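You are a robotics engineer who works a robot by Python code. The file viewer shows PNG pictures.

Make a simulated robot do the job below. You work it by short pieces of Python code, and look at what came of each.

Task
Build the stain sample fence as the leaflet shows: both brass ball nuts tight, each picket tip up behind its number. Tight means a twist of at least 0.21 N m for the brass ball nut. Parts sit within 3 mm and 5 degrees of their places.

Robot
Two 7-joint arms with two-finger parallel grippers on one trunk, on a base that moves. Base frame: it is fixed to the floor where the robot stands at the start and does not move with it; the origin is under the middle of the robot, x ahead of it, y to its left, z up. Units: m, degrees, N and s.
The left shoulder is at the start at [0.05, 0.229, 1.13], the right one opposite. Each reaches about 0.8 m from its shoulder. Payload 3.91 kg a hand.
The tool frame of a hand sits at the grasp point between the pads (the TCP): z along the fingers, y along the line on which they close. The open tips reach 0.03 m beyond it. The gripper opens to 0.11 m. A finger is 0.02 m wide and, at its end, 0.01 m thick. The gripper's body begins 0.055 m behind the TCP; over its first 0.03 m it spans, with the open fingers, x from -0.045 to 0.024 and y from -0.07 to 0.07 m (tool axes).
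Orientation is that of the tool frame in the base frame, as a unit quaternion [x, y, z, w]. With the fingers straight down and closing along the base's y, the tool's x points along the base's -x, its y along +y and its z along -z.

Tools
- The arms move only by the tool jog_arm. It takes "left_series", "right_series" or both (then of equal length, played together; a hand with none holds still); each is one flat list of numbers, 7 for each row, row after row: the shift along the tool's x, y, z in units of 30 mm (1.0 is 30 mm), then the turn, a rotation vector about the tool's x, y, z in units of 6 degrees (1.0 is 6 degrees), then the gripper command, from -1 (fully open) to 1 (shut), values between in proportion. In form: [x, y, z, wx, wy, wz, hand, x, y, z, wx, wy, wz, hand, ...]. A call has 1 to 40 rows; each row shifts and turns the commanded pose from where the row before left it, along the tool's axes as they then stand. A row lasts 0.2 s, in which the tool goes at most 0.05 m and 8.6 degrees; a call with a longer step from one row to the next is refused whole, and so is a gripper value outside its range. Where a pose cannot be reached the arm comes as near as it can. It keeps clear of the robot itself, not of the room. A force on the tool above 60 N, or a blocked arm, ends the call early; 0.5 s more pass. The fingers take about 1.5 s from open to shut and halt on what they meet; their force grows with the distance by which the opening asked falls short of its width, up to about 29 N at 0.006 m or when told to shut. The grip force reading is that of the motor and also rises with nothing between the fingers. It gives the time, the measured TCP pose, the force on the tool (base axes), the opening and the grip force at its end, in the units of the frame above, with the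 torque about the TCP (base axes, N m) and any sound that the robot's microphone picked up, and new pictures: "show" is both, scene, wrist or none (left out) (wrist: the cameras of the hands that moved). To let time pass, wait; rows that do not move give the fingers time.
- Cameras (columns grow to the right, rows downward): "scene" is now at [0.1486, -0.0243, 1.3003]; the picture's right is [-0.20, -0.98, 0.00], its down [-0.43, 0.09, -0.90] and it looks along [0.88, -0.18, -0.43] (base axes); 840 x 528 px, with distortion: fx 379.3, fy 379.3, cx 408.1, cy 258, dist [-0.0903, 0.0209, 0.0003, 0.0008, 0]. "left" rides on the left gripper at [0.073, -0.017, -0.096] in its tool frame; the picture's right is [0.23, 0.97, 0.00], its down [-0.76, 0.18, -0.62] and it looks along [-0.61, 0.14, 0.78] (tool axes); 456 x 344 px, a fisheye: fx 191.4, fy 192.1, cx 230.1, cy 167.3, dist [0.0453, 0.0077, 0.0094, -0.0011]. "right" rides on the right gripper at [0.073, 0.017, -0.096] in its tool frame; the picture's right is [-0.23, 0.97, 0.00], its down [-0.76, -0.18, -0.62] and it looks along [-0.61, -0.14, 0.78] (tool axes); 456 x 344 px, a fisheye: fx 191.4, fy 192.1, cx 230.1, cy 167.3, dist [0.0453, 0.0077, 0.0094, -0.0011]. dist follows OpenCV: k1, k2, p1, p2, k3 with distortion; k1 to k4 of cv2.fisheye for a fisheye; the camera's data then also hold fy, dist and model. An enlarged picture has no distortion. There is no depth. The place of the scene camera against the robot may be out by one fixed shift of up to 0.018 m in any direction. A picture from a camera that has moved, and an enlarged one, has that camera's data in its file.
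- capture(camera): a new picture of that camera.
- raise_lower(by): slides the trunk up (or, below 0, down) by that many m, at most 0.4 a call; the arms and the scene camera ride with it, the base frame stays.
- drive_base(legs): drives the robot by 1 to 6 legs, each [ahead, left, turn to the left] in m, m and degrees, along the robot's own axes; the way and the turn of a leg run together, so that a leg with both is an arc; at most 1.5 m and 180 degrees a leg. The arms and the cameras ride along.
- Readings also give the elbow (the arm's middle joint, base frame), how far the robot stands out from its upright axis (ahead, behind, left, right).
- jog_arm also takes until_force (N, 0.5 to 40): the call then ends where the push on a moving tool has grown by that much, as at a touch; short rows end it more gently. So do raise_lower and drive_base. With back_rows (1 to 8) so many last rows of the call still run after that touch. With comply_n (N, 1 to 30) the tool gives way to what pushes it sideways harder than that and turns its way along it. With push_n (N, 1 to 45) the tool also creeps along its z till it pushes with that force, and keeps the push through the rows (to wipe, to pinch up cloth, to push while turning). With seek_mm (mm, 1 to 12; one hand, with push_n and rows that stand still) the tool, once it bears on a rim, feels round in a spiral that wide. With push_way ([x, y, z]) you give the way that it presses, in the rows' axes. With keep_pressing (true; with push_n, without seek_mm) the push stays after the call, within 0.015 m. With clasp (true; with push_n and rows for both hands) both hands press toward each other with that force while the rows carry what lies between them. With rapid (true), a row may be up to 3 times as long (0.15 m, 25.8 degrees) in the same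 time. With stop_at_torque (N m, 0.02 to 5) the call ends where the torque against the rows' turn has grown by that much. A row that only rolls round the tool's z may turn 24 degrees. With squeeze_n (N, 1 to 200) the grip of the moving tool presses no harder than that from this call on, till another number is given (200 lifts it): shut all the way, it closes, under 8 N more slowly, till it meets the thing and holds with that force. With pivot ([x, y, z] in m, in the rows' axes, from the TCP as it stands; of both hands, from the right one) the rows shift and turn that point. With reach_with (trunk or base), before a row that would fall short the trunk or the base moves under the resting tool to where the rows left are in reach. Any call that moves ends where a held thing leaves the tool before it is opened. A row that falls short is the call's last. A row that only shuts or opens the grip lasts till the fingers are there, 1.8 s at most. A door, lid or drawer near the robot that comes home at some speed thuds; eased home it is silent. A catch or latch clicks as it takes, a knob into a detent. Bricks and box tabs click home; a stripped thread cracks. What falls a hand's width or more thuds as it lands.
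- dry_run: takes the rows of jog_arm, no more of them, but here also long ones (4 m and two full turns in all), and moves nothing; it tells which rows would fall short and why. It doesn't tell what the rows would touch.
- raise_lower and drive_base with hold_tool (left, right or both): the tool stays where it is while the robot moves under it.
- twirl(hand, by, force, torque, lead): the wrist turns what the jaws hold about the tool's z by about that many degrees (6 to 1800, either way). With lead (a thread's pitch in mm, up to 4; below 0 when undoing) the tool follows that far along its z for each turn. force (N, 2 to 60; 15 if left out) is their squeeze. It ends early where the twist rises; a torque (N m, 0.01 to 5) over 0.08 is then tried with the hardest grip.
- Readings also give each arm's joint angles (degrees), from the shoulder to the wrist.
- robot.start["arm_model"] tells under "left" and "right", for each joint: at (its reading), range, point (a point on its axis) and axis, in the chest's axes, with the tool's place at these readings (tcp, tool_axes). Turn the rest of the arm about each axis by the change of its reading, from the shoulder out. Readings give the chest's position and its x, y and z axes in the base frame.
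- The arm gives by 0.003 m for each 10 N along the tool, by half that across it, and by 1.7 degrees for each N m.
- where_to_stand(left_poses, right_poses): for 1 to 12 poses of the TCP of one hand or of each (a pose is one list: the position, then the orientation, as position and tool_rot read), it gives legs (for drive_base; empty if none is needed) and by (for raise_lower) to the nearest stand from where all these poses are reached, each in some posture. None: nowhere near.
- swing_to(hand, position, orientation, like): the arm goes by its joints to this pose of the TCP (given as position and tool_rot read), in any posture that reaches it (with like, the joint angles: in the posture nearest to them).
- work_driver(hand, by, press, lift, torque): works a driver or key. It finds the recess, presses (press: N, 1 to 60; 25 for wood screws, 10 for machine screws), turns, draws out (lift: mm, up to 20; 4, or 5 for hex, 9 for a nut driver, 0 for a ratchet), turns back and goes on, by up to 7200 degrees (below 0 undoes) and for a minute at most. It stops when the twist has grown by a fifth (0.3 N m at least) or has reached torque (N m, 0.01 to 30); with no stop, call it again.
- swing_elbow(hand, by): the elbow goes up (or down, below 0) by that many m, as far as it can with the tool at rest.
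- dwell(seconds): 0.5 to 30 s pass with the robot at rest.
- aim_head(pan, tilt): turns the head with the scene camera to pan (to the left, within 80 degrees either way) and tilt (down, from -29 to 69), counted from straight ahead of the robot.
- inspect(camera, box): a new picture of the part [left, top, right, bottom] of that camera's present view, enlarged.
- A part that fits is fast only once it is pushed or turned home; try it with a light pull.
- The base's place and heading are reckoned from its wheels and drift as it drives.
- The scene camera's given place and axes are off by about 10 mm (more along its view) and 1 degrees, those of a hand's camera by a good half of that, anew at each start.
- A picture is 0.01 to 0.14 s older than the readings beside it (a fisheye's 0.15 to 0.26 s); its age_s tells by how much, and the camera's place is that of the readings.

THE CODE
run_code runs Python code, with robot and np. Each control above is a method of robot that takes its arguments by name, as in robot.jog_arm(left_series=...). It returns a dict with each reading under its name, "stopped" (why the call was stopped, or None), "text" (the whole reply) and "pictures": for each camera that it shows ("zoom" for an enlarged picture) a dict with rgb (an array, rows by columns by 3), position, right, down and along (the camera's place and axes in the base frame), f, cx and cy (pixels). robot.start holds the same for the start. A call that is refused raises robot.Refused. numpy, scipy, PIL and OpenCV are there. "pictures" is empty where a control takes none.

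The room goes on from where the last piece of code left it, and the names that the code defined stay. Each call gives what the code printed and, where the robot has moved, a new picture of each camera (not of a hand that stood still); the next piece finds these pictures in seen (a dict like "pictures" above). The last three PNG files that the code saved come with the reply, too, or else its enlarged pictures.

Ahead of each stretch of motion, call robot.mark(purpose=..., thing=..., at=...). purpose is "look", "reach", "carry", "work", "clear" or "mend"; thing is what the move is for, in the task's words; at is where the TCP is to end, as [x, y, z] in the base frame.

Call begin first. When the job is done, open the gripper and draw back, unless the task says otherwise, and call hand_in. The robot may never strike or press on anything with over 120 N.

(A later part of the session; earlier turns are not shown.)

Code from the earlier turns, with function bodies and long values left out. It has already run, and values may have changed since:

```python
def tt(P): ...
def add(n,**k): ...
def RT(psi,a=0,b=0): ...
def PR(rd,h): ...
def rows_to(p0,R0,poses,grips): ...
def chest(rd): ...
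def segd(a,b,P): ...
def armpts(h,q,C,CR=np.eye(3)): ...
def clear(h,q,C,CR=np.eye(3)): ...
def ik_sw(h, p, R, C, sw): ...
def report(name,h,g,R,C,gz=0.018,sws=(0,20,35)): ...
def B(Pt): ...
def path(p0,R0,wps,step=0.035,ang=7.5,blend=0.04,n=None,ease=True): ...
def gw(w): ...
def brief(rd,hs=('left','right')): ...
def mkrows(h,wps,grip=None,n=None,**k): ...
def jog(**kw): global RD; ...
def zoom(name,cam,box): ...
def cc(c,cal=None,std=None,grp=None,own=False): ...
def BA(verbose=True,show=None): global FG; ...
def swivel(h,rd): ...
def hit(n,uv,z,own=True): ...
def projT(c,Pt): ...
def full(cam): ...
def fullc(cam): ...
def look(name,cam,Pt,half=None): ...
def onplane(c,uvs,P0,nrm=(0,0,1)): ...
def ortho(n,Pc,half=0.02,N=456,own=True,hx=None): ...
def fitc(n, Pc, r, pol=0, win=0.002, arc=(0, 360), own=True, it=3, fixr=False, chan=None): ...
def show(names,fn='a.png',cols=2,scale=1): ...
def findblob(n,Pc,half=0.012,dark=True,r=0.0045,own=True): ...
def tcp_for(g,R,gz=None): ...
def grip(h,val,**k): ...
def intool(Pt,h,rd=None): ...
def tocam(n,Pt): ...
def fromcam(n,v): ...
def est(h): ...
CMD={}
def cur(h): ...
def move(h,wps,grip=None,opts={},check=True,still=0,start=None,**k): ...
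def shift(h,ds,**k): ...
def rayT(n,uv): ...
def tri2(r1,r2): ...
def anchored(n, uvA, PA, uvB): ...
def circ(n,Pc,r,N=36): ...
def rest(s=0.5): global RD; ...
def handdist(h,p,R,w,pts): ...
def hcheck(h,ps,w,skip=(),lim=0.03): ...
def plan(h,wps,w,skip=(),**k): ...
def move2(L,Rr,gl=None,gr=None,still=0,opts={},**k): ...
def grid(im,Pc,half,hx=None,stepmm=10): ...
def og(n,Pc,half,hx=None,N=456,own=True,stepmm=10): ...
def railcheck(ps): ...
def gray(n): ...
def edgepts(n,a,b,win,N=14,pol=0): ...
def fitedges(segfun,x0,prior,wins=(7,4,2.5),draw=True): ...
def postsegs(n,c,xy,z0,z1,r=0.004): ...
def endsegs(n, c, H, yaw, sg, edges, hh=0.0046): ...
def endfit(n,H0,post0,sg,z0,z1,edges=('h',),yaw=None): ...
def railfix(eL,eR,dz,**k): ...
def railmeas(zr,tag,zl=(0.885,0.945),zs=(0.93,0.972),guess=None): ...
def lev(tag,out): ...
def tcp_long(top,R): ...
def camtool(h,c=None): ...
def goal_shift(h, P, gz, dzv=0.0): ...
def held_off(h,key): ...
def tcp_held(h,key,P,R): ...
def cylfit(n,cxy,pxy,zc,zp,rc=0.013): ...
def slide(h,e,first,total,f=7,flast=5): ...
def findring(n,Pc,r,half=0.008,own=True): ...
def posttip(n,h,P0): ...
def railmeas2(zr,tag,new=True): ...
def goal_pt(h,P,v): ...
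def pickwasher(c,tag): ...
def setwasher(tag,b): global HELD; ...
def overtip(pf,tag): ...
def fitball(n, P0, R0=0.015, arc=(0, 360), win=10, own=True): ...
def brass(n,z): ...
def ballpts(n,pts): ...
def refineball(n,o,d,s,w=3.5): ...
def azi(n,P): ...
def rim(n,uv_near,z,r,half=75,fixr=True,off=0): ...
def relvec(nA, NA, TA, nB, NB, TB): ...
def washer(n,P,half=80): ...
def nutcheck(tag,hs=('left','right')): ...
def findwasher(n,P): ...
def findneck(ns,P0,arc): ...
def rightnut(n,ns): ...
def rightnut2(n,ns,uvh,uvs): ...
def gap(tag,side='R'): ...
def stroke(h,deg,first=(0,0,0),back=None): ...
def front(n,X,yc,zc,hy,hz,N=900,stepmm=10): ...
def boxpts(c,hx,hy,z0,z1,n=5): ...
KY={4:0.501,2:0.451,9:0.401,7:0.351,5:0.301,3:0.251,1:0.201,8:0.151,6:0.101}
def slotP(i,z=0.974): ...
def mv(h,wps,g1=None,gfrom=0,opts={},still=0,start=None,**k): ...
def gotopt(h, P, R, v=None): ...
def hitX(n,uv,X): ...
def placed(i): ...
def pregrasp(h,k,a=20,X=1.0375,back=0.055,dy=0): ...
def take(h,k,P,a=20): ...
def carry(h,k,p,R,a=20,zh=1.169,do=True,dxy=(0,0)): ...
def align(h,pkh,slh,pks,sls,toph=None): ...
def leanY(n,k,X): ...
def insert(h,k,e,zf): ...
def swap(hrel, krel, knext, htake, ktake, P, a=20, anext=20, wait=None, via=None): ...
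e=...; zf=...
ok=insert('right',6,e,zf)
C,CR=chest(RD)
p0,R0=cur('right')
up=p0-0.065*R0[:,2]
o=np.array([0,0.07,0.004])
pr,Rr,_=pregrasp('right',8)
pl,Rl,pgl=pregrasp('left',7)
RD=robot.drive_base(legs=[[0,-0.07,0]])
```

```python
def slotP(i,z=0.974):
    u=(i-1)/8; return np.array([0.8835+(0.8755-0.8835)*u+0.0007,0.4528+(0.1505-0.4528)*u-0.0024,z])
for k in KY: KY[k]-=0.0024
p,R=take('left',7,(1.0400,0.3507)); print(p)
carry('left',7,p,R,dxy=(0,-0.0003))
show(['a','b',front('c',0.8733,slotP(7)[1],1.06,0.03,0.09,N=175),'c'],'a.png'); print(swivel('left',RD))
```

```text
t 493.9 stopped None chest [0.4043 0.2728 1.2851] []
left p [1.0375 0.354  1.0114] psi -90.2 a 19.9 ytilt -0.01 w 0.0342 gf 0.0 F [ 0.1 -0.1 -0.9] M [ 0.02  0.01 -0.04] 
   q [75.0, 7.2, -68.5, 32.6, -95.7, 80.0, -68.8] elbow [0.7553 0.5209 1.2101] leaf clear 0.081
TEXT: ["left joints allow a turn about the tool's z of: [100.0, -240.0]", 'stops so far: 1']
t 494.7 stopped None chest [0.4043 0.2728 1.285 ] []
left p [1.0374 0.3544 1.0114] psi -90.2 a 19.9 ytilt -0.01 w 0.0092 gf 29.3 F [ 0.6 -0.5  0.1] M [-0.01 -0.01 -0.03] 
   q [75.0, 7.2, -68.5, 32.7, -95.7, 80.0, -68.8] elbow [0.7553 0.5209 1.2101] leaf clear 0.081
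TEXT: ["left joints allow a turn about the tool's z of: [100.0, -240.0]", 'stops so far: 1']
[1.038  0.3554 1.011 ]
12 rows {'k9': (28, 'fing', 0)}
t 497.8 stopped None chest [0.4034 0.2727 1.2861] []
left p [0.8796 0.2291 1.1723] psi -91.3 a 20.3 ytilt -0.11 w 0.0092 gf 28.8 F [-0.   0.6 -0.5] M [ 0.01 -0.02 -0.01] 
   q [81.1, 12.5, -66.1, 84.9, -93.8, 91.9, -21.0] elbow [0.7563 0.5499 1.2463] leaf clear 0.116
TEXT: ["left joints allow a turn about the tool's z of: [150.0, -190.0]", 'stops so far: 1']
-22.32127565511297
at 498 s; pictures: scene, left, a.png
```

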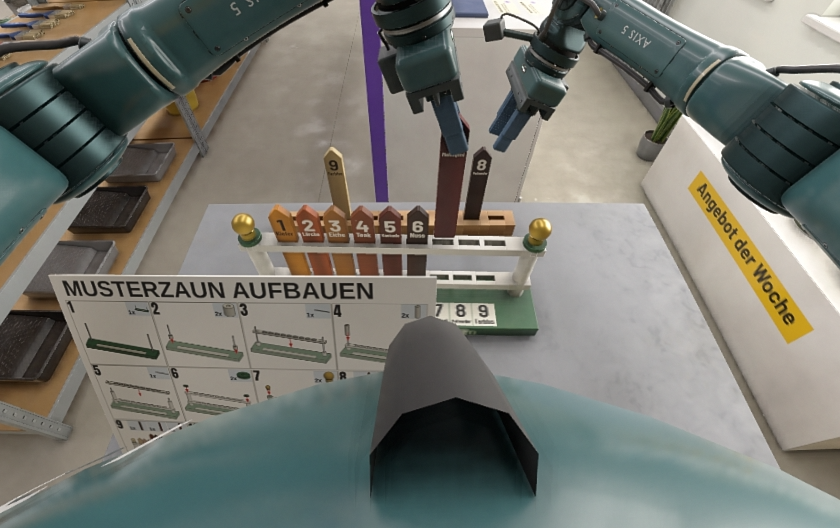

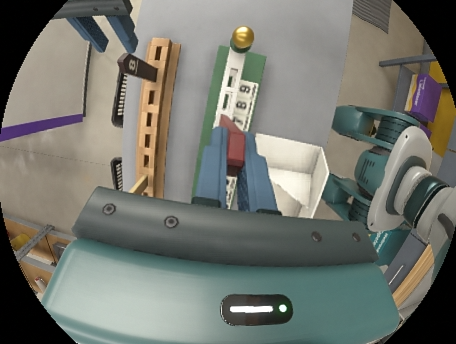

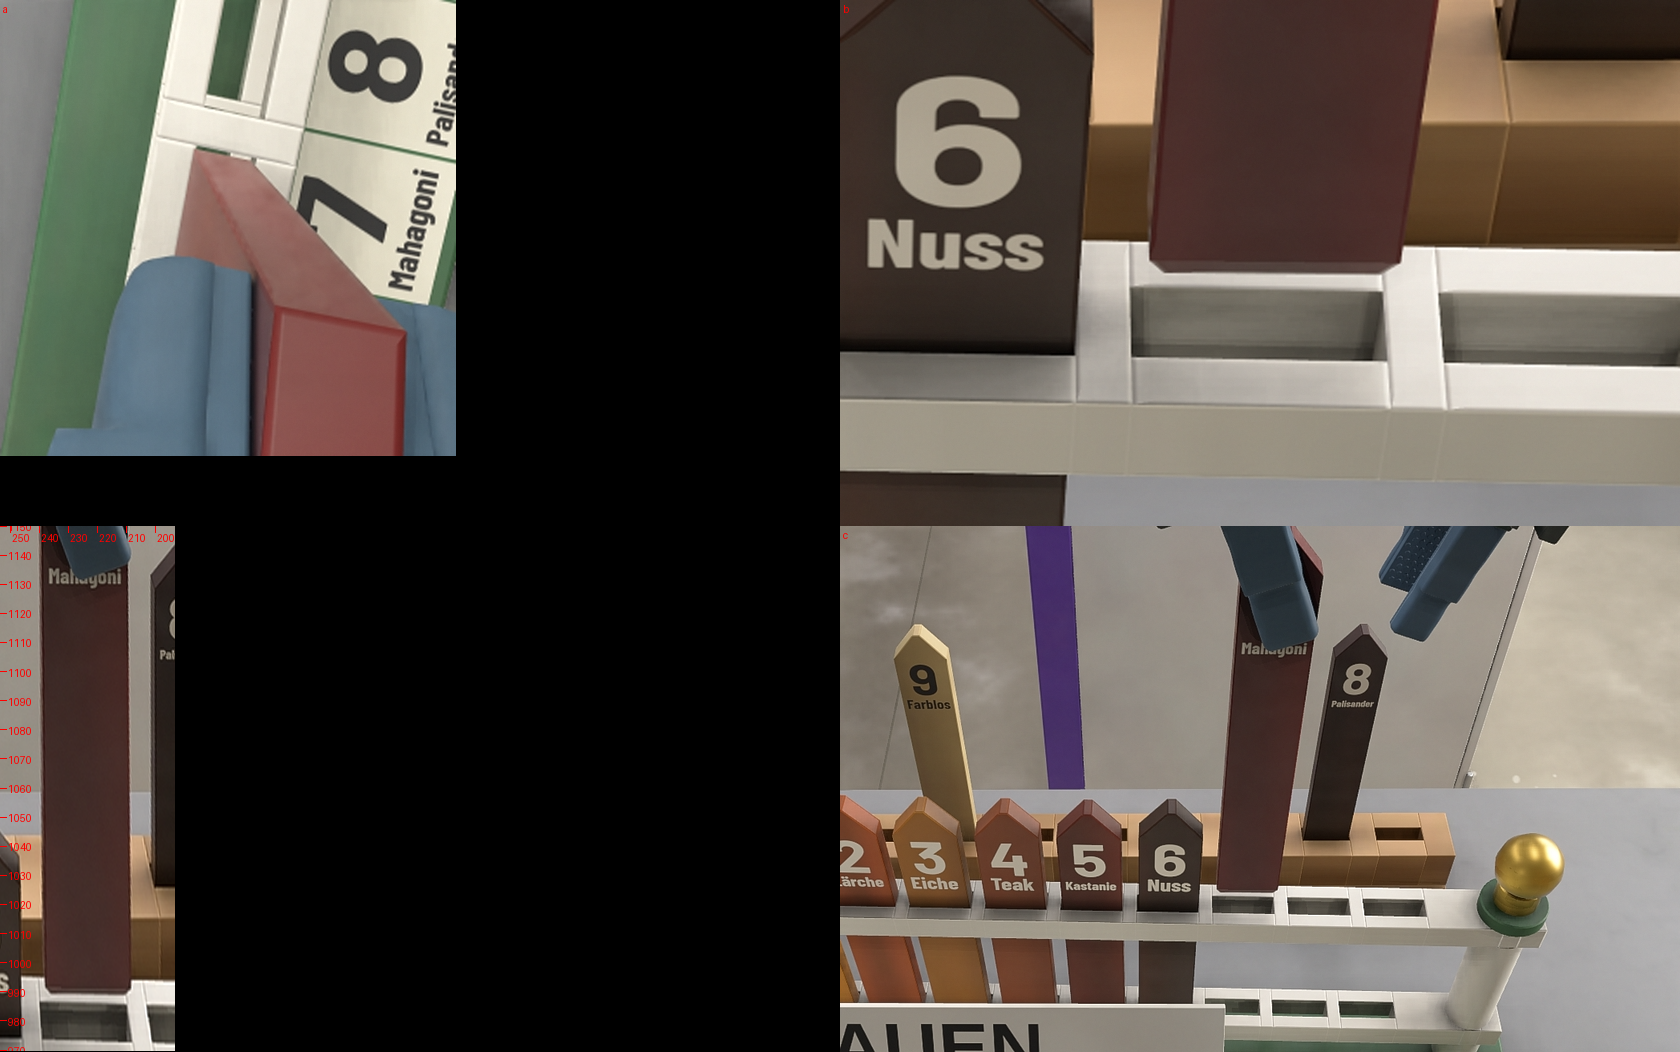

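```python
e,zf=align('left',[(194,151),(253,163)],[(196,146),(256,158)],[(311,259),(561,263)],[(291,285),(544,290),(292,355),(548,361)],[(274,307),(406,331)]); print(e)
assert np.abs(e).max()<0.004
e[1]-=0.0002
ok=insert('left',7,e,zf); print(ok)
look('b','scene',slotP(7,0.96),70); look('k','right',slotP(7,0.9),45)
look('a','right',[1.0375,KY[8],1.0],45)
show(['k','b',og('a',[1.0375,KY[8],1.0195],0.02,stepmm=5)],'a.png')
```

```text
dX 1.1 dY scene -0.6 hand -0.4  foot z 0.9870 width 29.6 thick 10.4 slot [0.8782 0.2235 0.974 ] [0.881  0.2088 0.974 ]
top-foot [ -1.1   0.8 174. ]
[-0.0011  0.0005]
t 503.5 stopped None chest [0.4034 0.2727 1.2861] []
left p [0.8773 0.2298 1.0384] psi -91.4 a 20.3 ytilt 0.03 w 0.0092 gf 29.2 F [-0.2  0.  -0.3] M [-0.04  0.04  0.  ] 
   q [68.9, 14.7, -73.8, 85.1, -102.9, 79.7, -25.2] elbow [0.741  0.5631 1.1822] leaf clear 0.051
TEXT: ["left joints allow a turn about the tool's z of: [140.0, -220.0]", 'stops so far: 1']
t 505.1 stopped stopped in row 5 (left hand): the force on the tool changed by as much as was asked; the commanded pose now lies on the row's line, as far along as the tool got chest [0.4032 0.2727 1.286 ] []
left p [0.8769 0.2296 1.031 ] psi -91.3 a 20.3 ytilt -0.11 w 0.0092 gf 29.2 F [-0.2  0.5 -0.6] M [0.01 0.01 0.  ] 
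   q [68.4, 14.7, -74.2, 84.9, -103.3, 79.1, -25.4] elbow [0.7404 0.5599 1.1805] leaf clear 0.048
TEXT: ["left joints allow a turn about the tool's z of: [140.0, -230.0]", 'stops so far: 1', "stopped in row 5 (left hand): the force on the tool changed by as much as was asked; the commanded pose now lies on the row's line, as far along as the tool got"]
down 0.1404 of 0.1400
True
at 505 s; pictures: scene, left, a.png
```

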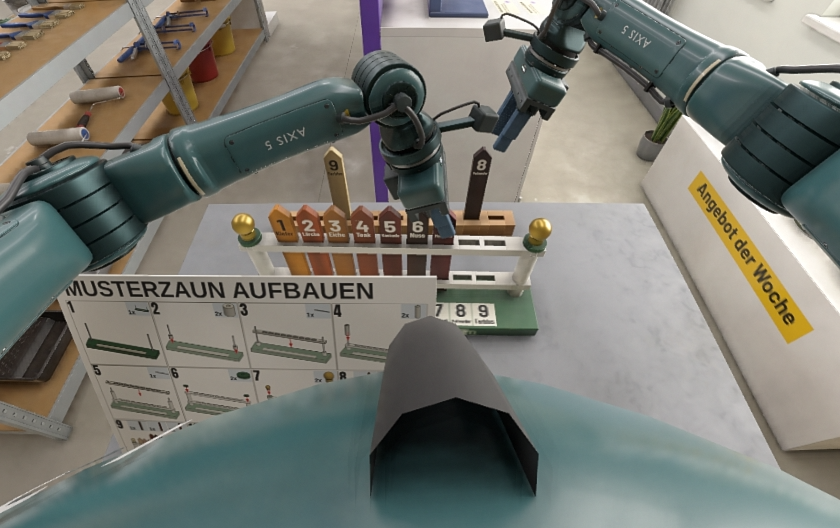

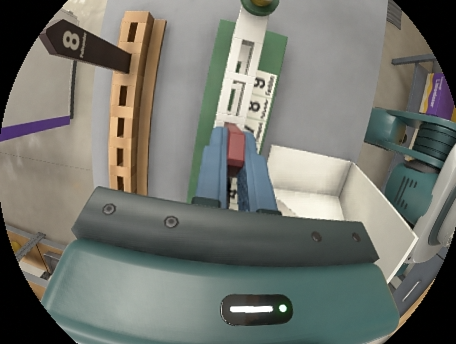

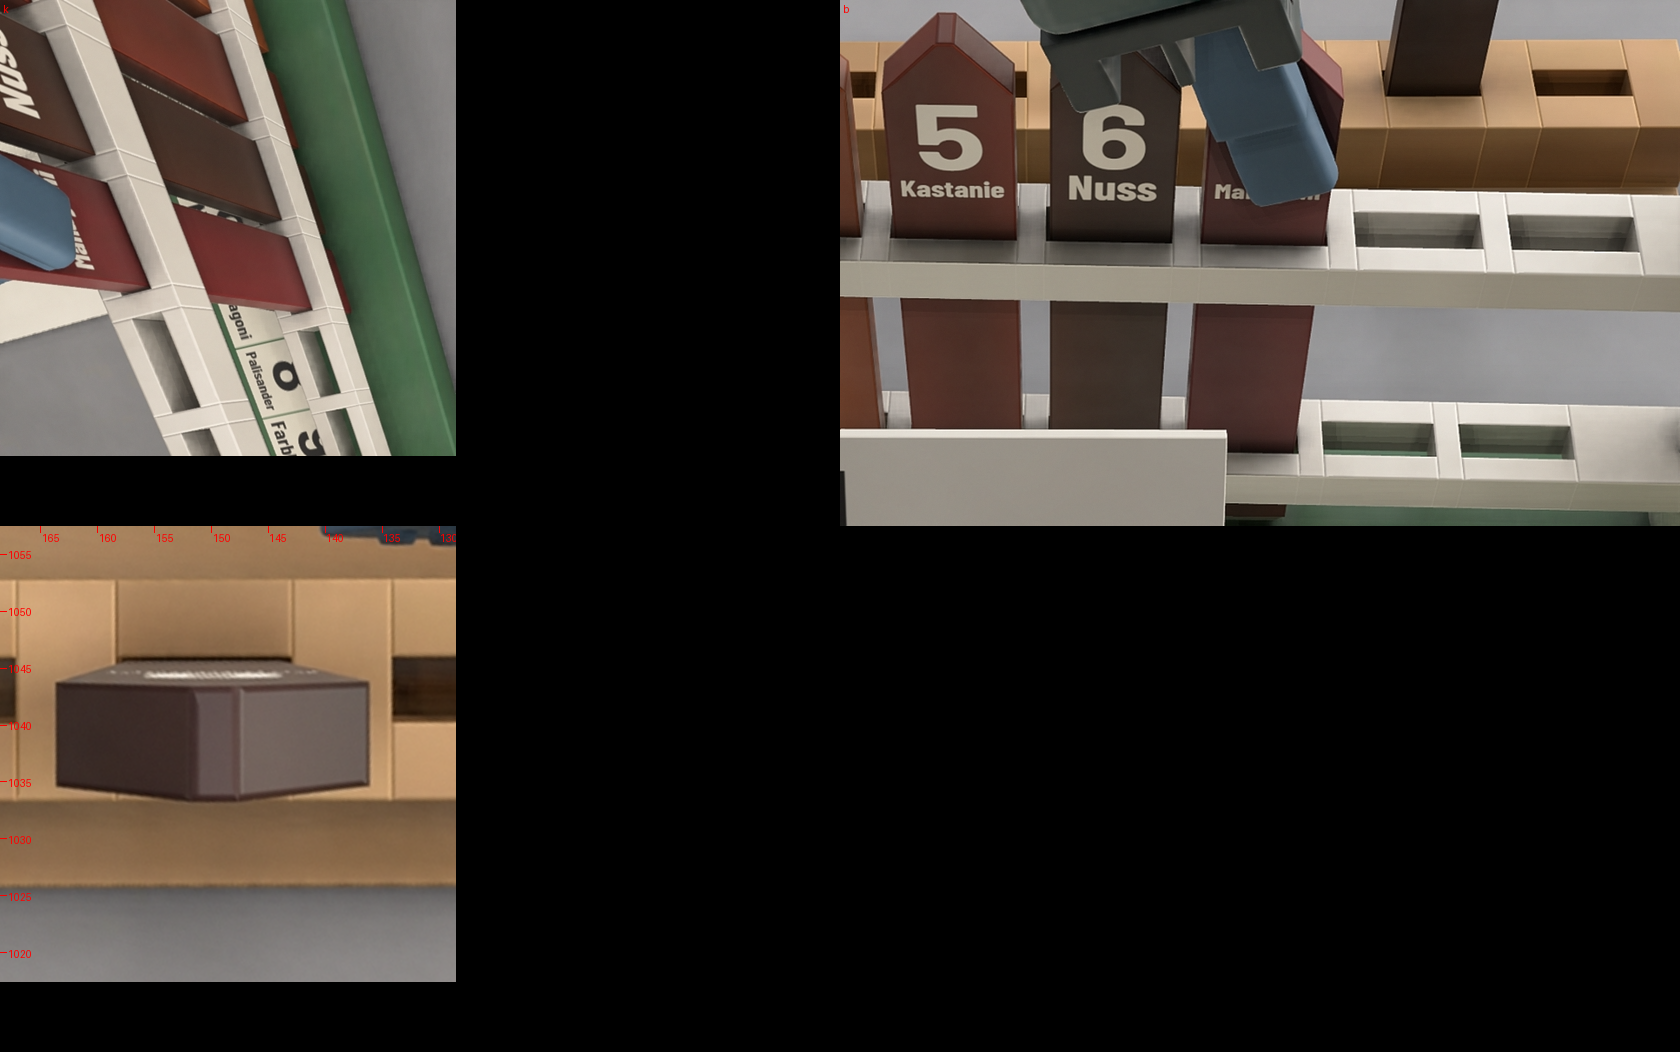

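```python
p,R=swap('left',7,9,'right',8,(1.0384,0.1497)); print(p)
carry('right',8,p,R,dxy=(-0.0005,0.0003))
show(['a','b',front('c',0.8722,slotP(8)[1],1.06,0.03,0.09,N=175),'c'],'a.png')
```

```text
t 506.6 stopped None chest [0.4034 0.2727 1.2861] []
left p [0.877  0.2297 1.0313] psi -91.3 a 20.3 ytilt -0.11 w 0.0343 gf 0.1 F [-1.   0.1  0.1] M [ 0.03  0.02 -0.01] 
   q [68.4, 14.7, -74.2, 84.9, -103.3, 79.1, -25.4] elbow [0.7404 0.5599 1.1805] leaf clear 0.048
TEXT: ["left joints allow a turn about the tool's z of: [140.0, -230.0]", 'stops so far: 1']
left 11 {'k9': (18, 'fing', 9), 's4': (28, 'fing', 4), 's5': (17, 'fing', 3), 's6': (11, 'fing', 0), 's7': (10, 'fing', 0)}
right 11 {'k8': (9, 'fing', 5)}
hands apart 0.19635251618655117
t 509.8 stopped None chest [0.4035 0.2727 1.2861] []
left p [1.0383 0.4254 1.0646] psi -90.2 a 19.9 ytilt -0.01 w 0.0343 gf 0.0 F [ 0.2  0.3 -0.2] M [-0.03  0.03  0.03] 
   q [78.3, 17.7, -67.7, 40.9, -92.8, 86.4, -69.7] elbow [0.7525 0.5768 1.2317] leaf clear 0.102
right p [1.0395 0.1449 1.0115] psi 90.1 a 19.7 ytilt -0.09 w 0.0345 gf 0.0 F [ 0.  -0.3 -0.1] M [-0.   -0.02  0.  ] 
   q [75.7, 12.3, -72.2, 34.3, -91.1, 80.1, -72.1] elbow [ 0.7538 -0.0041  1.2136] leaf clear 0.230
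TEXT: ["left joints allow a turn about the tool's z of: [100.0, -240.0]", "right joints allow a turn about the tool's z of: [240.0, -100.0]", 'stops so far: 1']
t 510.6 stopped None chest [0.4034 0.2727 1.2861] []
right p [1.0395 0.1446 1.0113] psi 90.2 a 20.4 ytilt -0.21 w 0.009 gf 29.2 F [-0.3 -0.4 -0.4] M [0.01 0.04 0.01] 
   q [75.5, 12.5, -71.9, 34.3, -90.8, 80.0, -72.4] elbow [ 0.7538 -0.0041  1.2136] leaf clear 0.231
TEXT: ["right joints allow a turn about the tool's z of: [240.0, -100.0]", 'stops so far: 1']
[1.038  0.1438 1.0105]
10 rows {}
t 513.3 stopped None chest [0.4034 0.2727 1.2861] []
right p [0.8768 0.1835 1.1686] psi 88.8 a 20.2 ytilt 0.11 w 0.009 gf 28.5 F [-0.1  0.4 -0.7] M [-0.01  0.02 -0.01] 
   q [81.6, 35.1, -67.4, 97.6, -85.3, 90.6, -27.1] elbow [ 0.7169 -0.1185  1.2553] leaf clear 0.183
TEXT: ["right joints allow a turn about the tool's z of: [200.0, -140.0]", 'stops so far: 1']
at 513 s; pictures: scene, right, left, a.png
```

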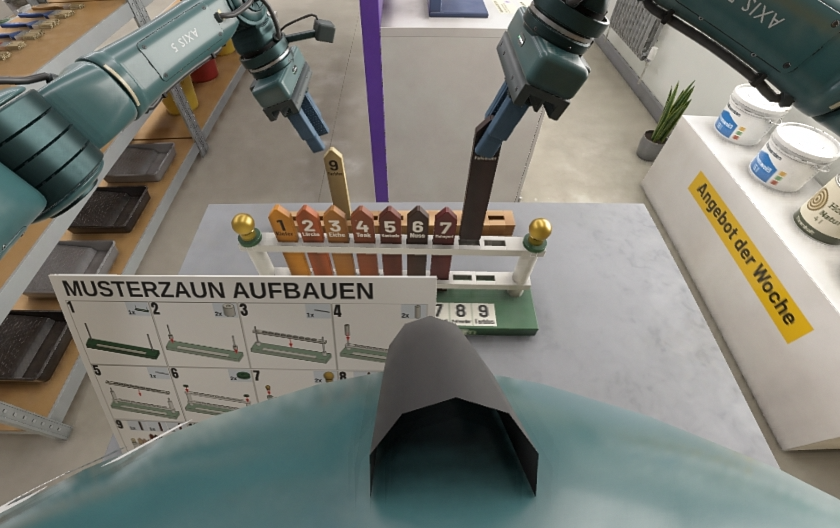

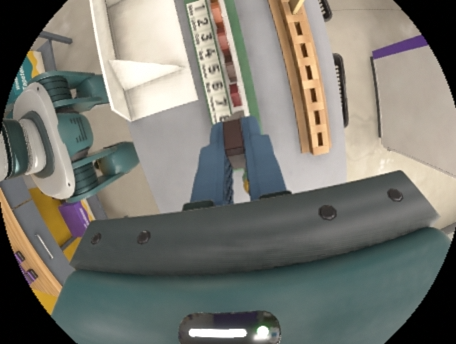

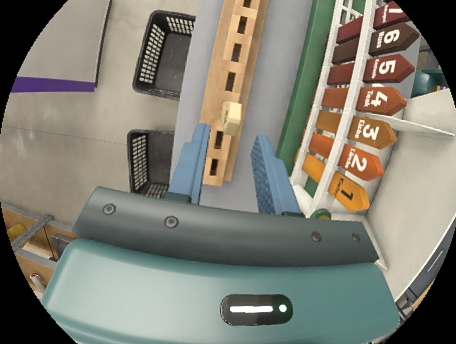

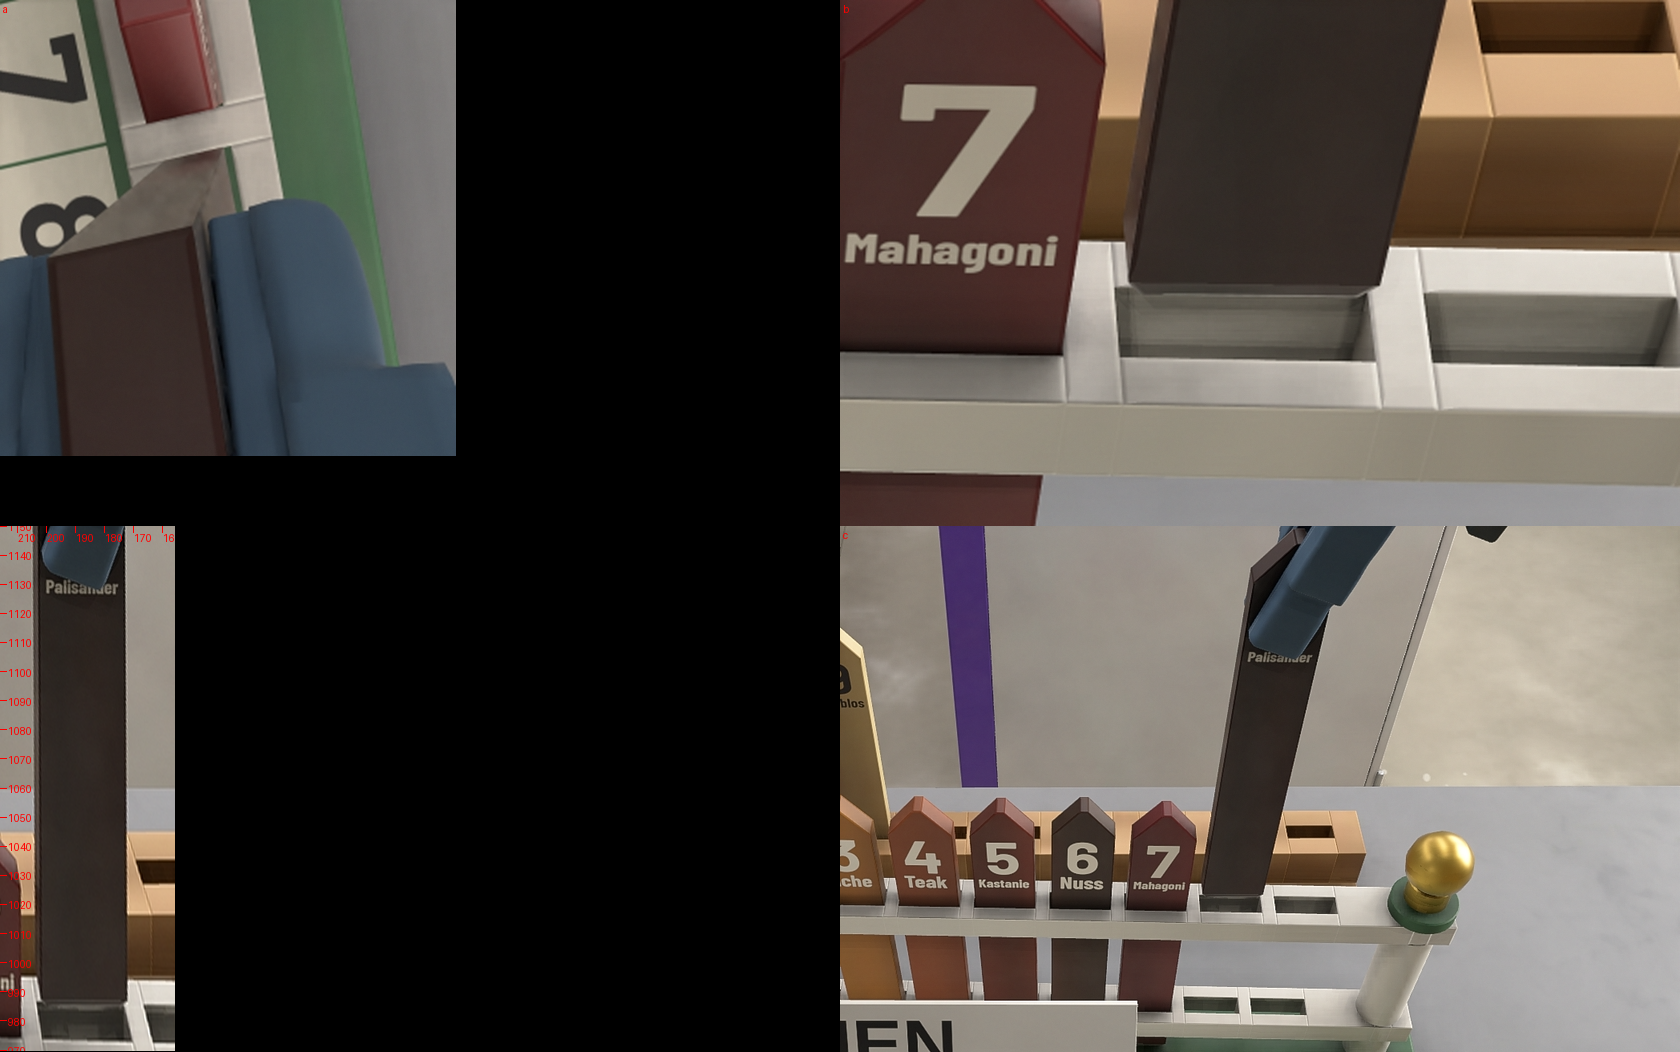

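```python
e,zf=align('right',[(163,161),(221,148)],[(169,159),(230,146)],[(292,281),(541,286)],[(274,287),(527,292),(280,356),(535,362)],[(49,259),(192,226)]); print(e)
assert np.abs(e).max()<0.004
e[0]-=0.0003
ok=insert('right',8,e,zf); print(ok)
look('b','scene',slotP(8,0.94),80)
look('a','left',[1.0375,KY[9],1.0],45)
show([og('a',[1.0375,KY[9],1.0195],0.02,stepmm=5),'b'],'a.png')
```

```text
dX -0.8 dY scene 0.9 hand 0.9  foot z 0.9855 width 29.5 thick 10.0 slot [0.8769 0.1859 0.974 ] [0.8754 0.2006 0.974 ]
top-foot [  0.7   0.8 174. ]
[ 0.0008 -0.0009]
t 518.9 stopped None chest [0.4033 0.2731 1.2861] []
right p [0.8773 0.1805 1.0398] psi 88.9 a 20.4 ytilt -0.02 w 0.009 gf 29.4 F [-0.3  3.2  0.9] M [0.26 0.08 0.  ] 
   q [68.6, 36.6, -73.5, 97.1, -95.8, 78.1, -32.4] elbow [ 0.697  -0.125   1.1988] leaf clear 0.119
TEXT: ["right joints allow a turn about the tool's z of: [200.0, -140.0]", 'stops so far: 1']
t 520.6 stopped stopped in row 5 (right hand): the force on the tool changed by as much as was asked; the commanded pose now lies on the row's line, as far along as the tool got chest [0.4033 0.2731 1.286 ] []
right p [0.8771 0.1809 1.0314] psi 88.9 a 20.2 ytilt 0.01 w 0.009 gf 29.1 F [ 0.1  2.7 -1. ] M [ 0.18  0.   -0.02] 
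   q [67.8, 36.6, -73.9, 96.8, -96.4, 77.4, -32.7] elbow [ 0.6958 -0.1272  1.1918] leaf clear 0.118
TEXT: ["right joints allow a turn about the tool's z of: [200.0, -140.0]", 'stops so far: 1', "stopped in row 5 (right hand): the force on the tool changed by as much as was asked; the commanded pose now lies on the row's line, as far along as the tool got"]
down 0.1373 of 0.1385
True
at 521 s; pictures: scene, right, a.png
```

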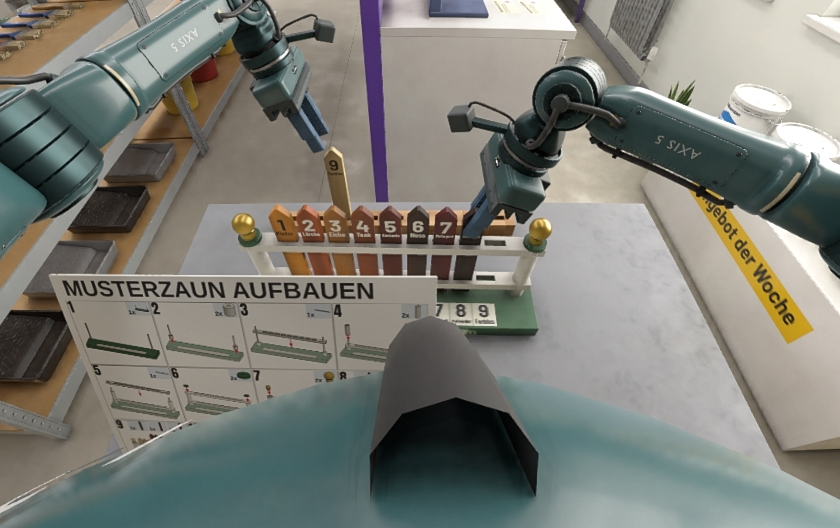

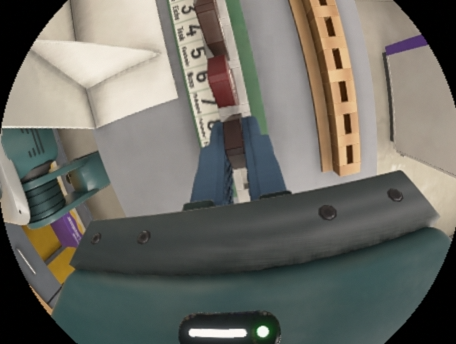

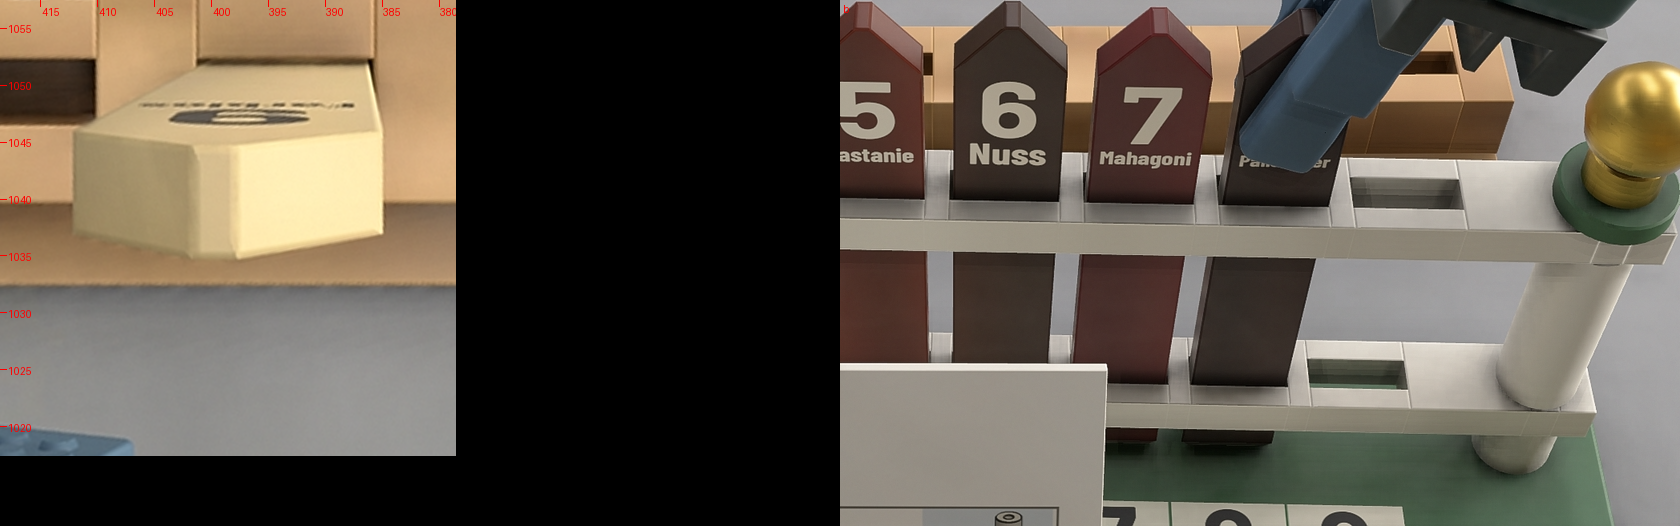

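```python
p,R=swap('right',8,None,'left',9,(1.0394,0.3997),wait=(np.array([0.90,-0.10,1.14]),RT(88,20)),via=np.array([0.885,0.06,1.125])); print(p)
carry('left',9,p,R,dxy=(-0.0003,0))
show(['a','b',front('c',0.8712,slotP(9)[1],1.06,0.03,0.09,N=175),'c'],'a.png'); print(swivel('left',RD))
```

```text
t 521.3 stopped None chest [0.4034 0.2727 1.2861] []
right p [0.8779 0.18   1.0322] psi 88.9 a 20.2 ytilt 0.01 w 0.0343 gf 0.0 F [-0.1 -0.3  0. ] M [-0.02  0.   -0.02] 
   q [68.0, 36.6, -73.7, 96.7, -96.2, 77.6, -32.9] elbow [ 0.6969 -0.126   1.1951] leaf clear 0.119
TEXT: ["right joints allow a turn about the tool's z of: [200.0, -140.0]", 'stops so far: 1']
left 11 {'k9': (8, 'fing', 10)}
right 11 {'s7': (20, 'fing', 0), 's8': (12, 'fing', 0)}
hands apart 0.2976661156404349
t 523.9 stopped None chest [0.4034 0.2727 1.2861] []
left p [1.0381 0.405  1.0152] psi -90.2 a 19.9 ytilt -0.01 w 0.0343 gf 0.1 F [-0.1 -0.7 -0.1] M [ 0.01 -0.04  0.  ] 
   q [74.5, 14.2, -68.9, 37.3, -93.9, 81.2, -71.2] elbow [0.7501 0.5597 1.2108] leaf clear 0.081
right p [ 0.899  -0.0982  1.143 ] psi 87.8 a 19.7 ytilt 0.20 w 0.0343 gf 0.0 F [-0.3 -0.2 -0.4] M [0.01 0.03 0.  ] 
   q [75.1, 62.3, -61.5, 81.1, -80.5, 96.9, -68.6] elbow [ 0.6087 -0.2221  1.2541] leaf clear 0.362
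TEXT: ["left joints allow a turn about the tool's z of: [100.0, -240.0]", "right joints allow a turn about the tool's z of: [240.0, -100.0]", 'stops so far: 1']
t 524.7 stopped None chest [0.4034 0.2727 1.2861] []
left p [1.038  0.4051 1.0152] psi -90.2 a 19.9 ytilt -0.01 w 0.0091 gf 29.2 F [-0.1 -0.3 -0.3] M [ 0.01 -0.02  0.  ] 
   q [74.5, 14.2, -68.9, 37.3, -93.8, 81.2, -71.2] elbow [0.7501 0.5597 1.2108] leaf clear 0.081
TEXT: ["left joints allow a turn about the tool's z of: [100.0, -240.0]", 'stops so far: 1']
[1.0366 0.405  1.0108]
14 rows {}
t 528.2 stopped None chest [0.4035 0.2727 1.2861] []
left p [0.8762 0.1542 1.17  ] psi -91.2 a 20.3 ytilt -0.10 w 0.0091 gf 28.9 F [ 0.  -0.3 -0.6] M [0.02 0.01 0.03] 
   q [85.1, 0.6, -70.9, 73.6, -93.6, 87.6, -19.5] elbow [0.764  0.4841 1.2661] leaf clear 0.136
TEXT: ["left joints allow a turn about the tool's z of: [150.0, -190.0]", 'stops so far: 1']
-18.370946631003868
at 528 s; pictures: scene, right, left, a.png
```

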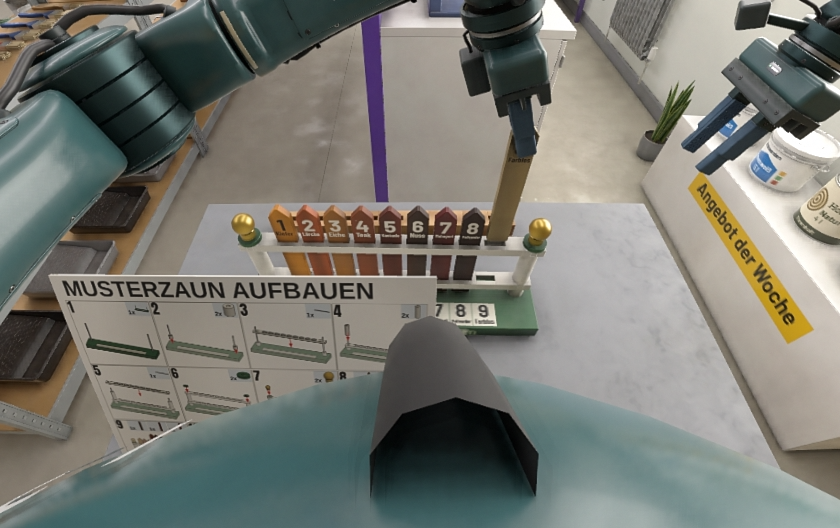

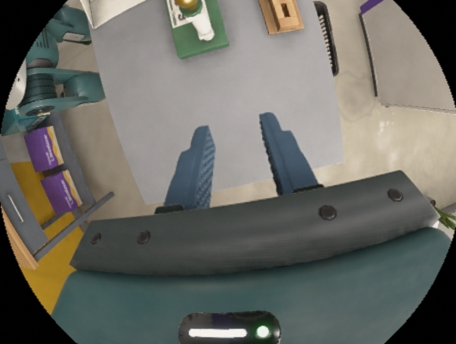

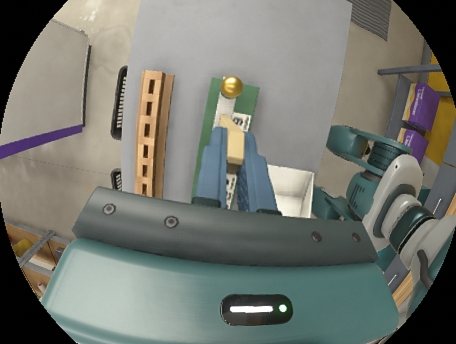

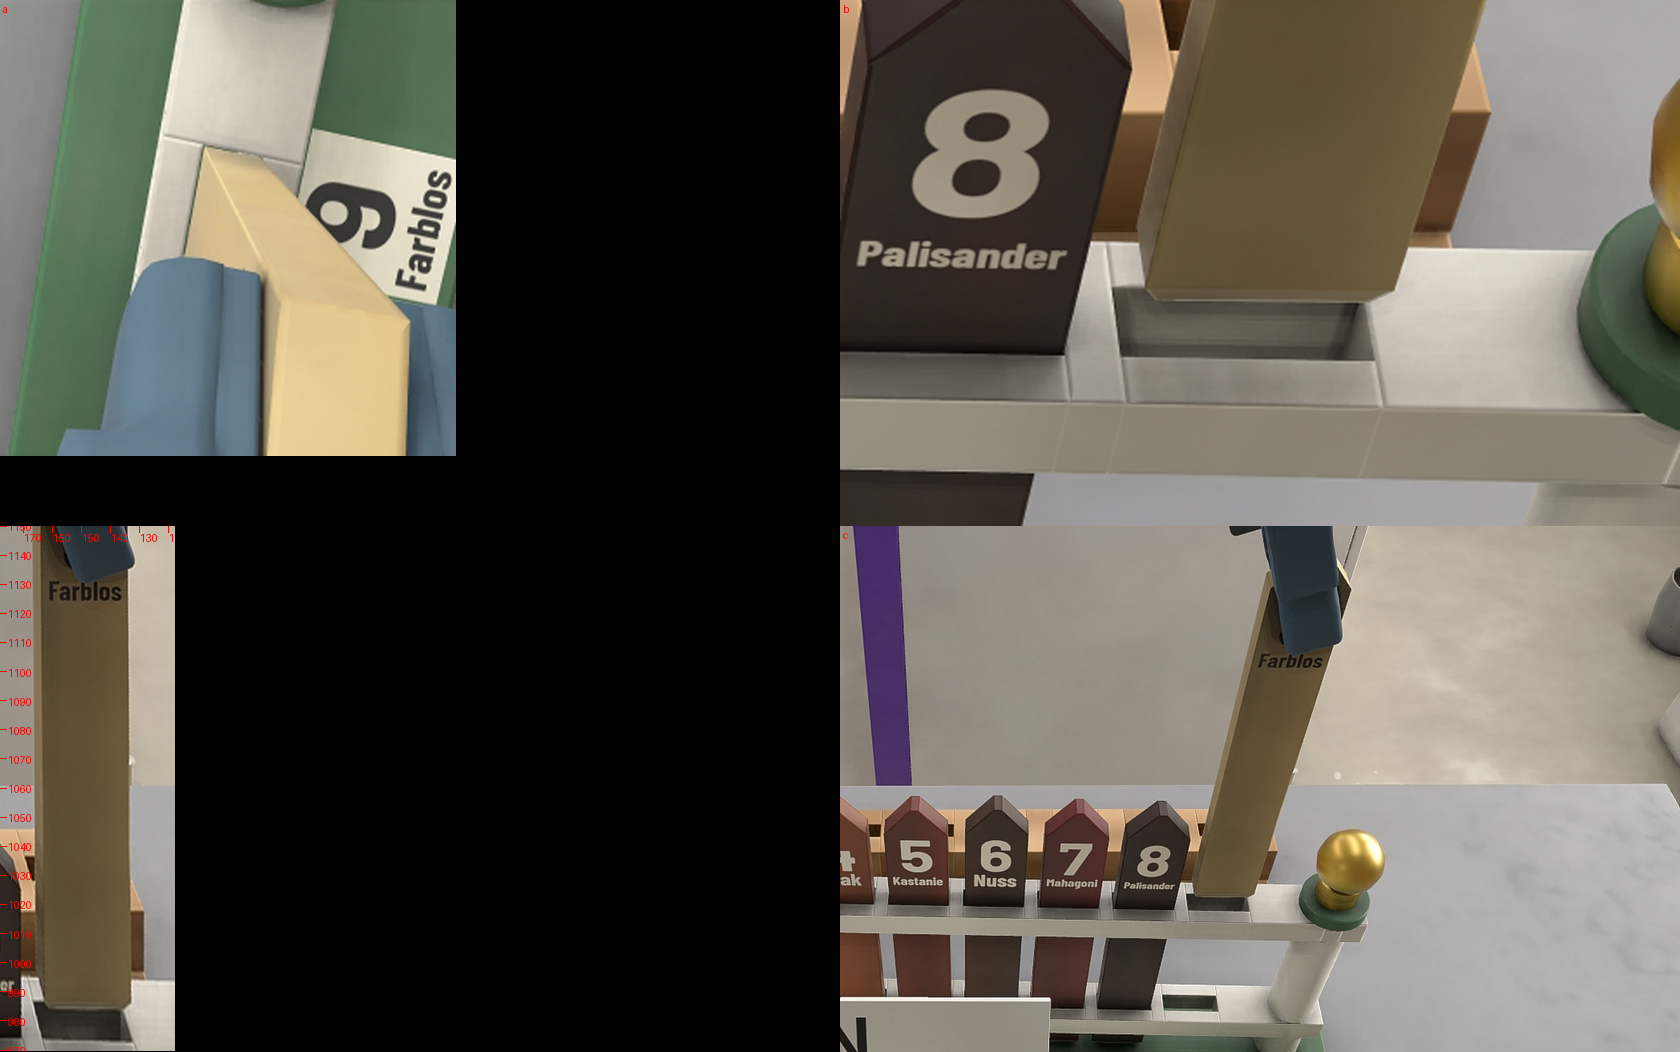

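```python
e,zf=align('left',[(205,147),(264,158)],[(203,146),(263,157)],[(307,286),(555,291)],[(273,287),(526,292),(281,356),(536,362)],[(281,297),(410,321)]); print(e)
assert np.abs(e).max()<0.004
e[1]-=0.0002
ok=insert('left',9,e,zf); print(ok)
look('b','scene',slotP(8.5,0.94),80)
show(['b'],'a.png')
```

```text
dX 0.4 dY scene -0.4 hand -1.0  foot z 0.9832 width 29.7 thick 10.5 slot [0.876  0.1478 0.974 ] [0.8782 0.1327 0.974 ]
top-foot [ -0.7   1.4 174. ]
[-0.0004  0.0007]
t 533.8 stopped None chest [0.4036 0.2724 1.2833] []
left p [0.8754 0.1536 1.0422] psi -91.2 a 20.4 ytilt -0.19 w 0.0091 gf 28.8 F [ 0.3 -2.3  1. ] M [-0.16  0.01 -0.05] 
   q [73.0, 2.3, -78.2, 74.2, -101.9, 76.6, -22.4] elbow [0.7499 0.4956 1.1972] leaf clear 0.066
TEXT: ["left joints allow a turn about the tool's z of: [150.0, -200.0]", 'stops so far: 1']
t 535.2 stopped stopped in row 4 (left hand): the force on the tool changed by as much as was asked; the commanded pose now lies on the row's line, as far along as the tool got chest [0.4036 0.2727 1.2832] []
left p [0.877  0.1542 1.0352] psi -91.1 a 20.3 ytilt -0.24 w 0.0091 gf 29.0 F [ 0.1 -0.2  1.6] M [-0.12  0.   -0.02] 
   q [72.6, 2.1, -78.7, 73.6, -102.3, 76.1, -22.6] elbow [0.7534 0.4936 1.1927] leaf clear 0.063
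TEXT: ["left joints allow a turn about the tool's z of: [150.0, -200.0]", 'stops so far: 1', "stopped in row 4 (left hand): the force on the tool changed by as much as was asked; the commanded pose now lies on the row's line, as far along as the tool got"]
down 0.1349 of 0.1362
True
at 535 s; pictures: scene, left, a.png
```

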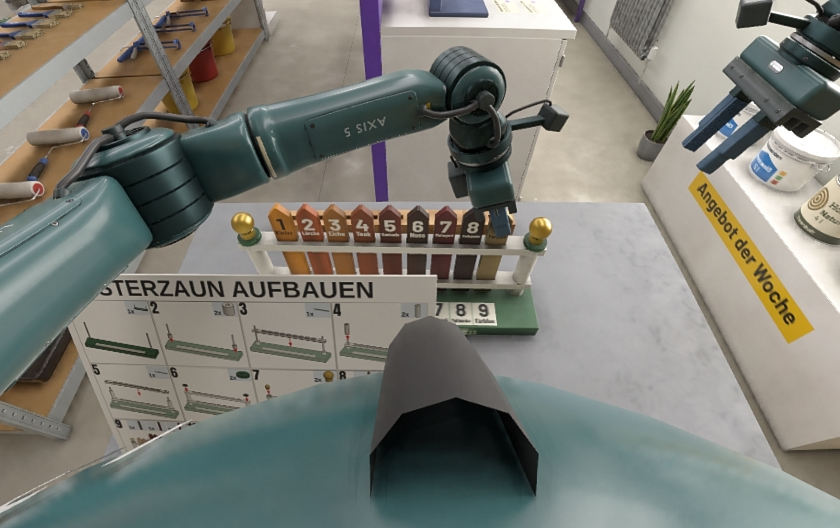

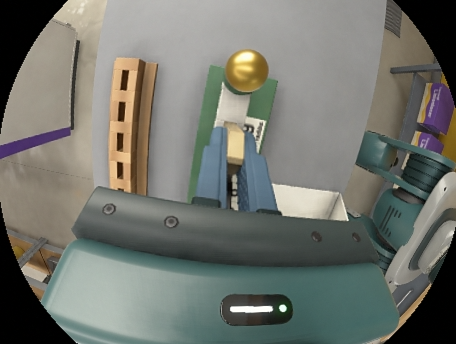

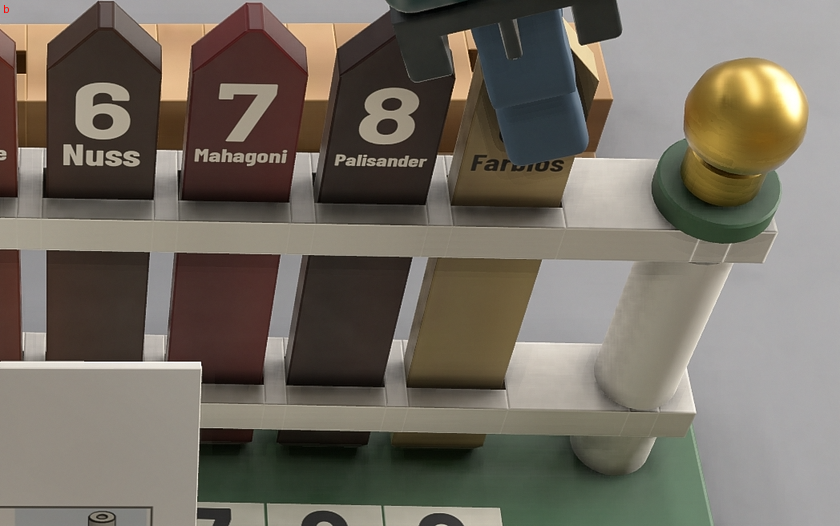

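```python
placed(9)
p0,R0=cur('left'); up=p0-0.065*R0[:,2]; end=np.array([0.96,0.56,1.15])
robot.mark(purpose='clear',thing='picket 9',at=B(end))
grip('left',gw(0.034))
wps=[(up,R0),(np.array([0.92,0.30,1.14]),R0),(end,RT(-90,20))]
plan('left',wps,0.034,blend=0.02)
mv('left',wps,g1=gw(0.06),gfrom=4,still=3,blend=0.02)
look('b','scene',slotP(5,0.96),185)
f=front('b',0.875,0.30,0.96,0.25,0.10,N=1680)
look('l','scene',slotP(1.5,0.97),80); look('r','scene',slotP(8.5,0.94),80)
show([f],'f.png'); show(['l','r'],'a.png')
```

```text
t 536.5 stopped None chest [0.4037 0.2727 1.2833] []
left p [0.8747 0.1536 1.0382] psi -91.2 a 20.3 ytilt -0.25 w 0.0342 gf 0.1 F [0.1 0.2 0.4] M [ 0.02 -0.01  0.  ] 
   q [72.8, 2.2, -78.5, 73.9, -102.1, 76.4, -22.5] elbow [0.7565 0.4928 1.1948] leaf clear 0.064
TEXT: ["left joints allow a turn about the tool's z of: [150.0, -200.0]", 'stops so far: 1']
15 rows {'s8': (11, 'fing', 0), 's9': (11, 'fing', 0)}
t 540.2 stopped None chest [0.4037 0.2727 1.2833] []
left p [0.9622 0.5595 1.1493] psi -90.2 a 19.7 ytilt 0.11 w 0.0602 gf 0.1 F [-0.5 -0.  -0.1] M [-0.01 -0.01  0.01] 
   q [80.5, 45.6, -64.1, 69.7, -84.7, 97.7, -65.5] elbow [0.6851 0.7103 1.2536] leaf clear 0.139
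TEXT: ["left joints allow a turn about the tool's z of: [100.0, -240.0]", 'stops so far: 1']
at 540 s; pictures: scene, left, f.png, a.png
```

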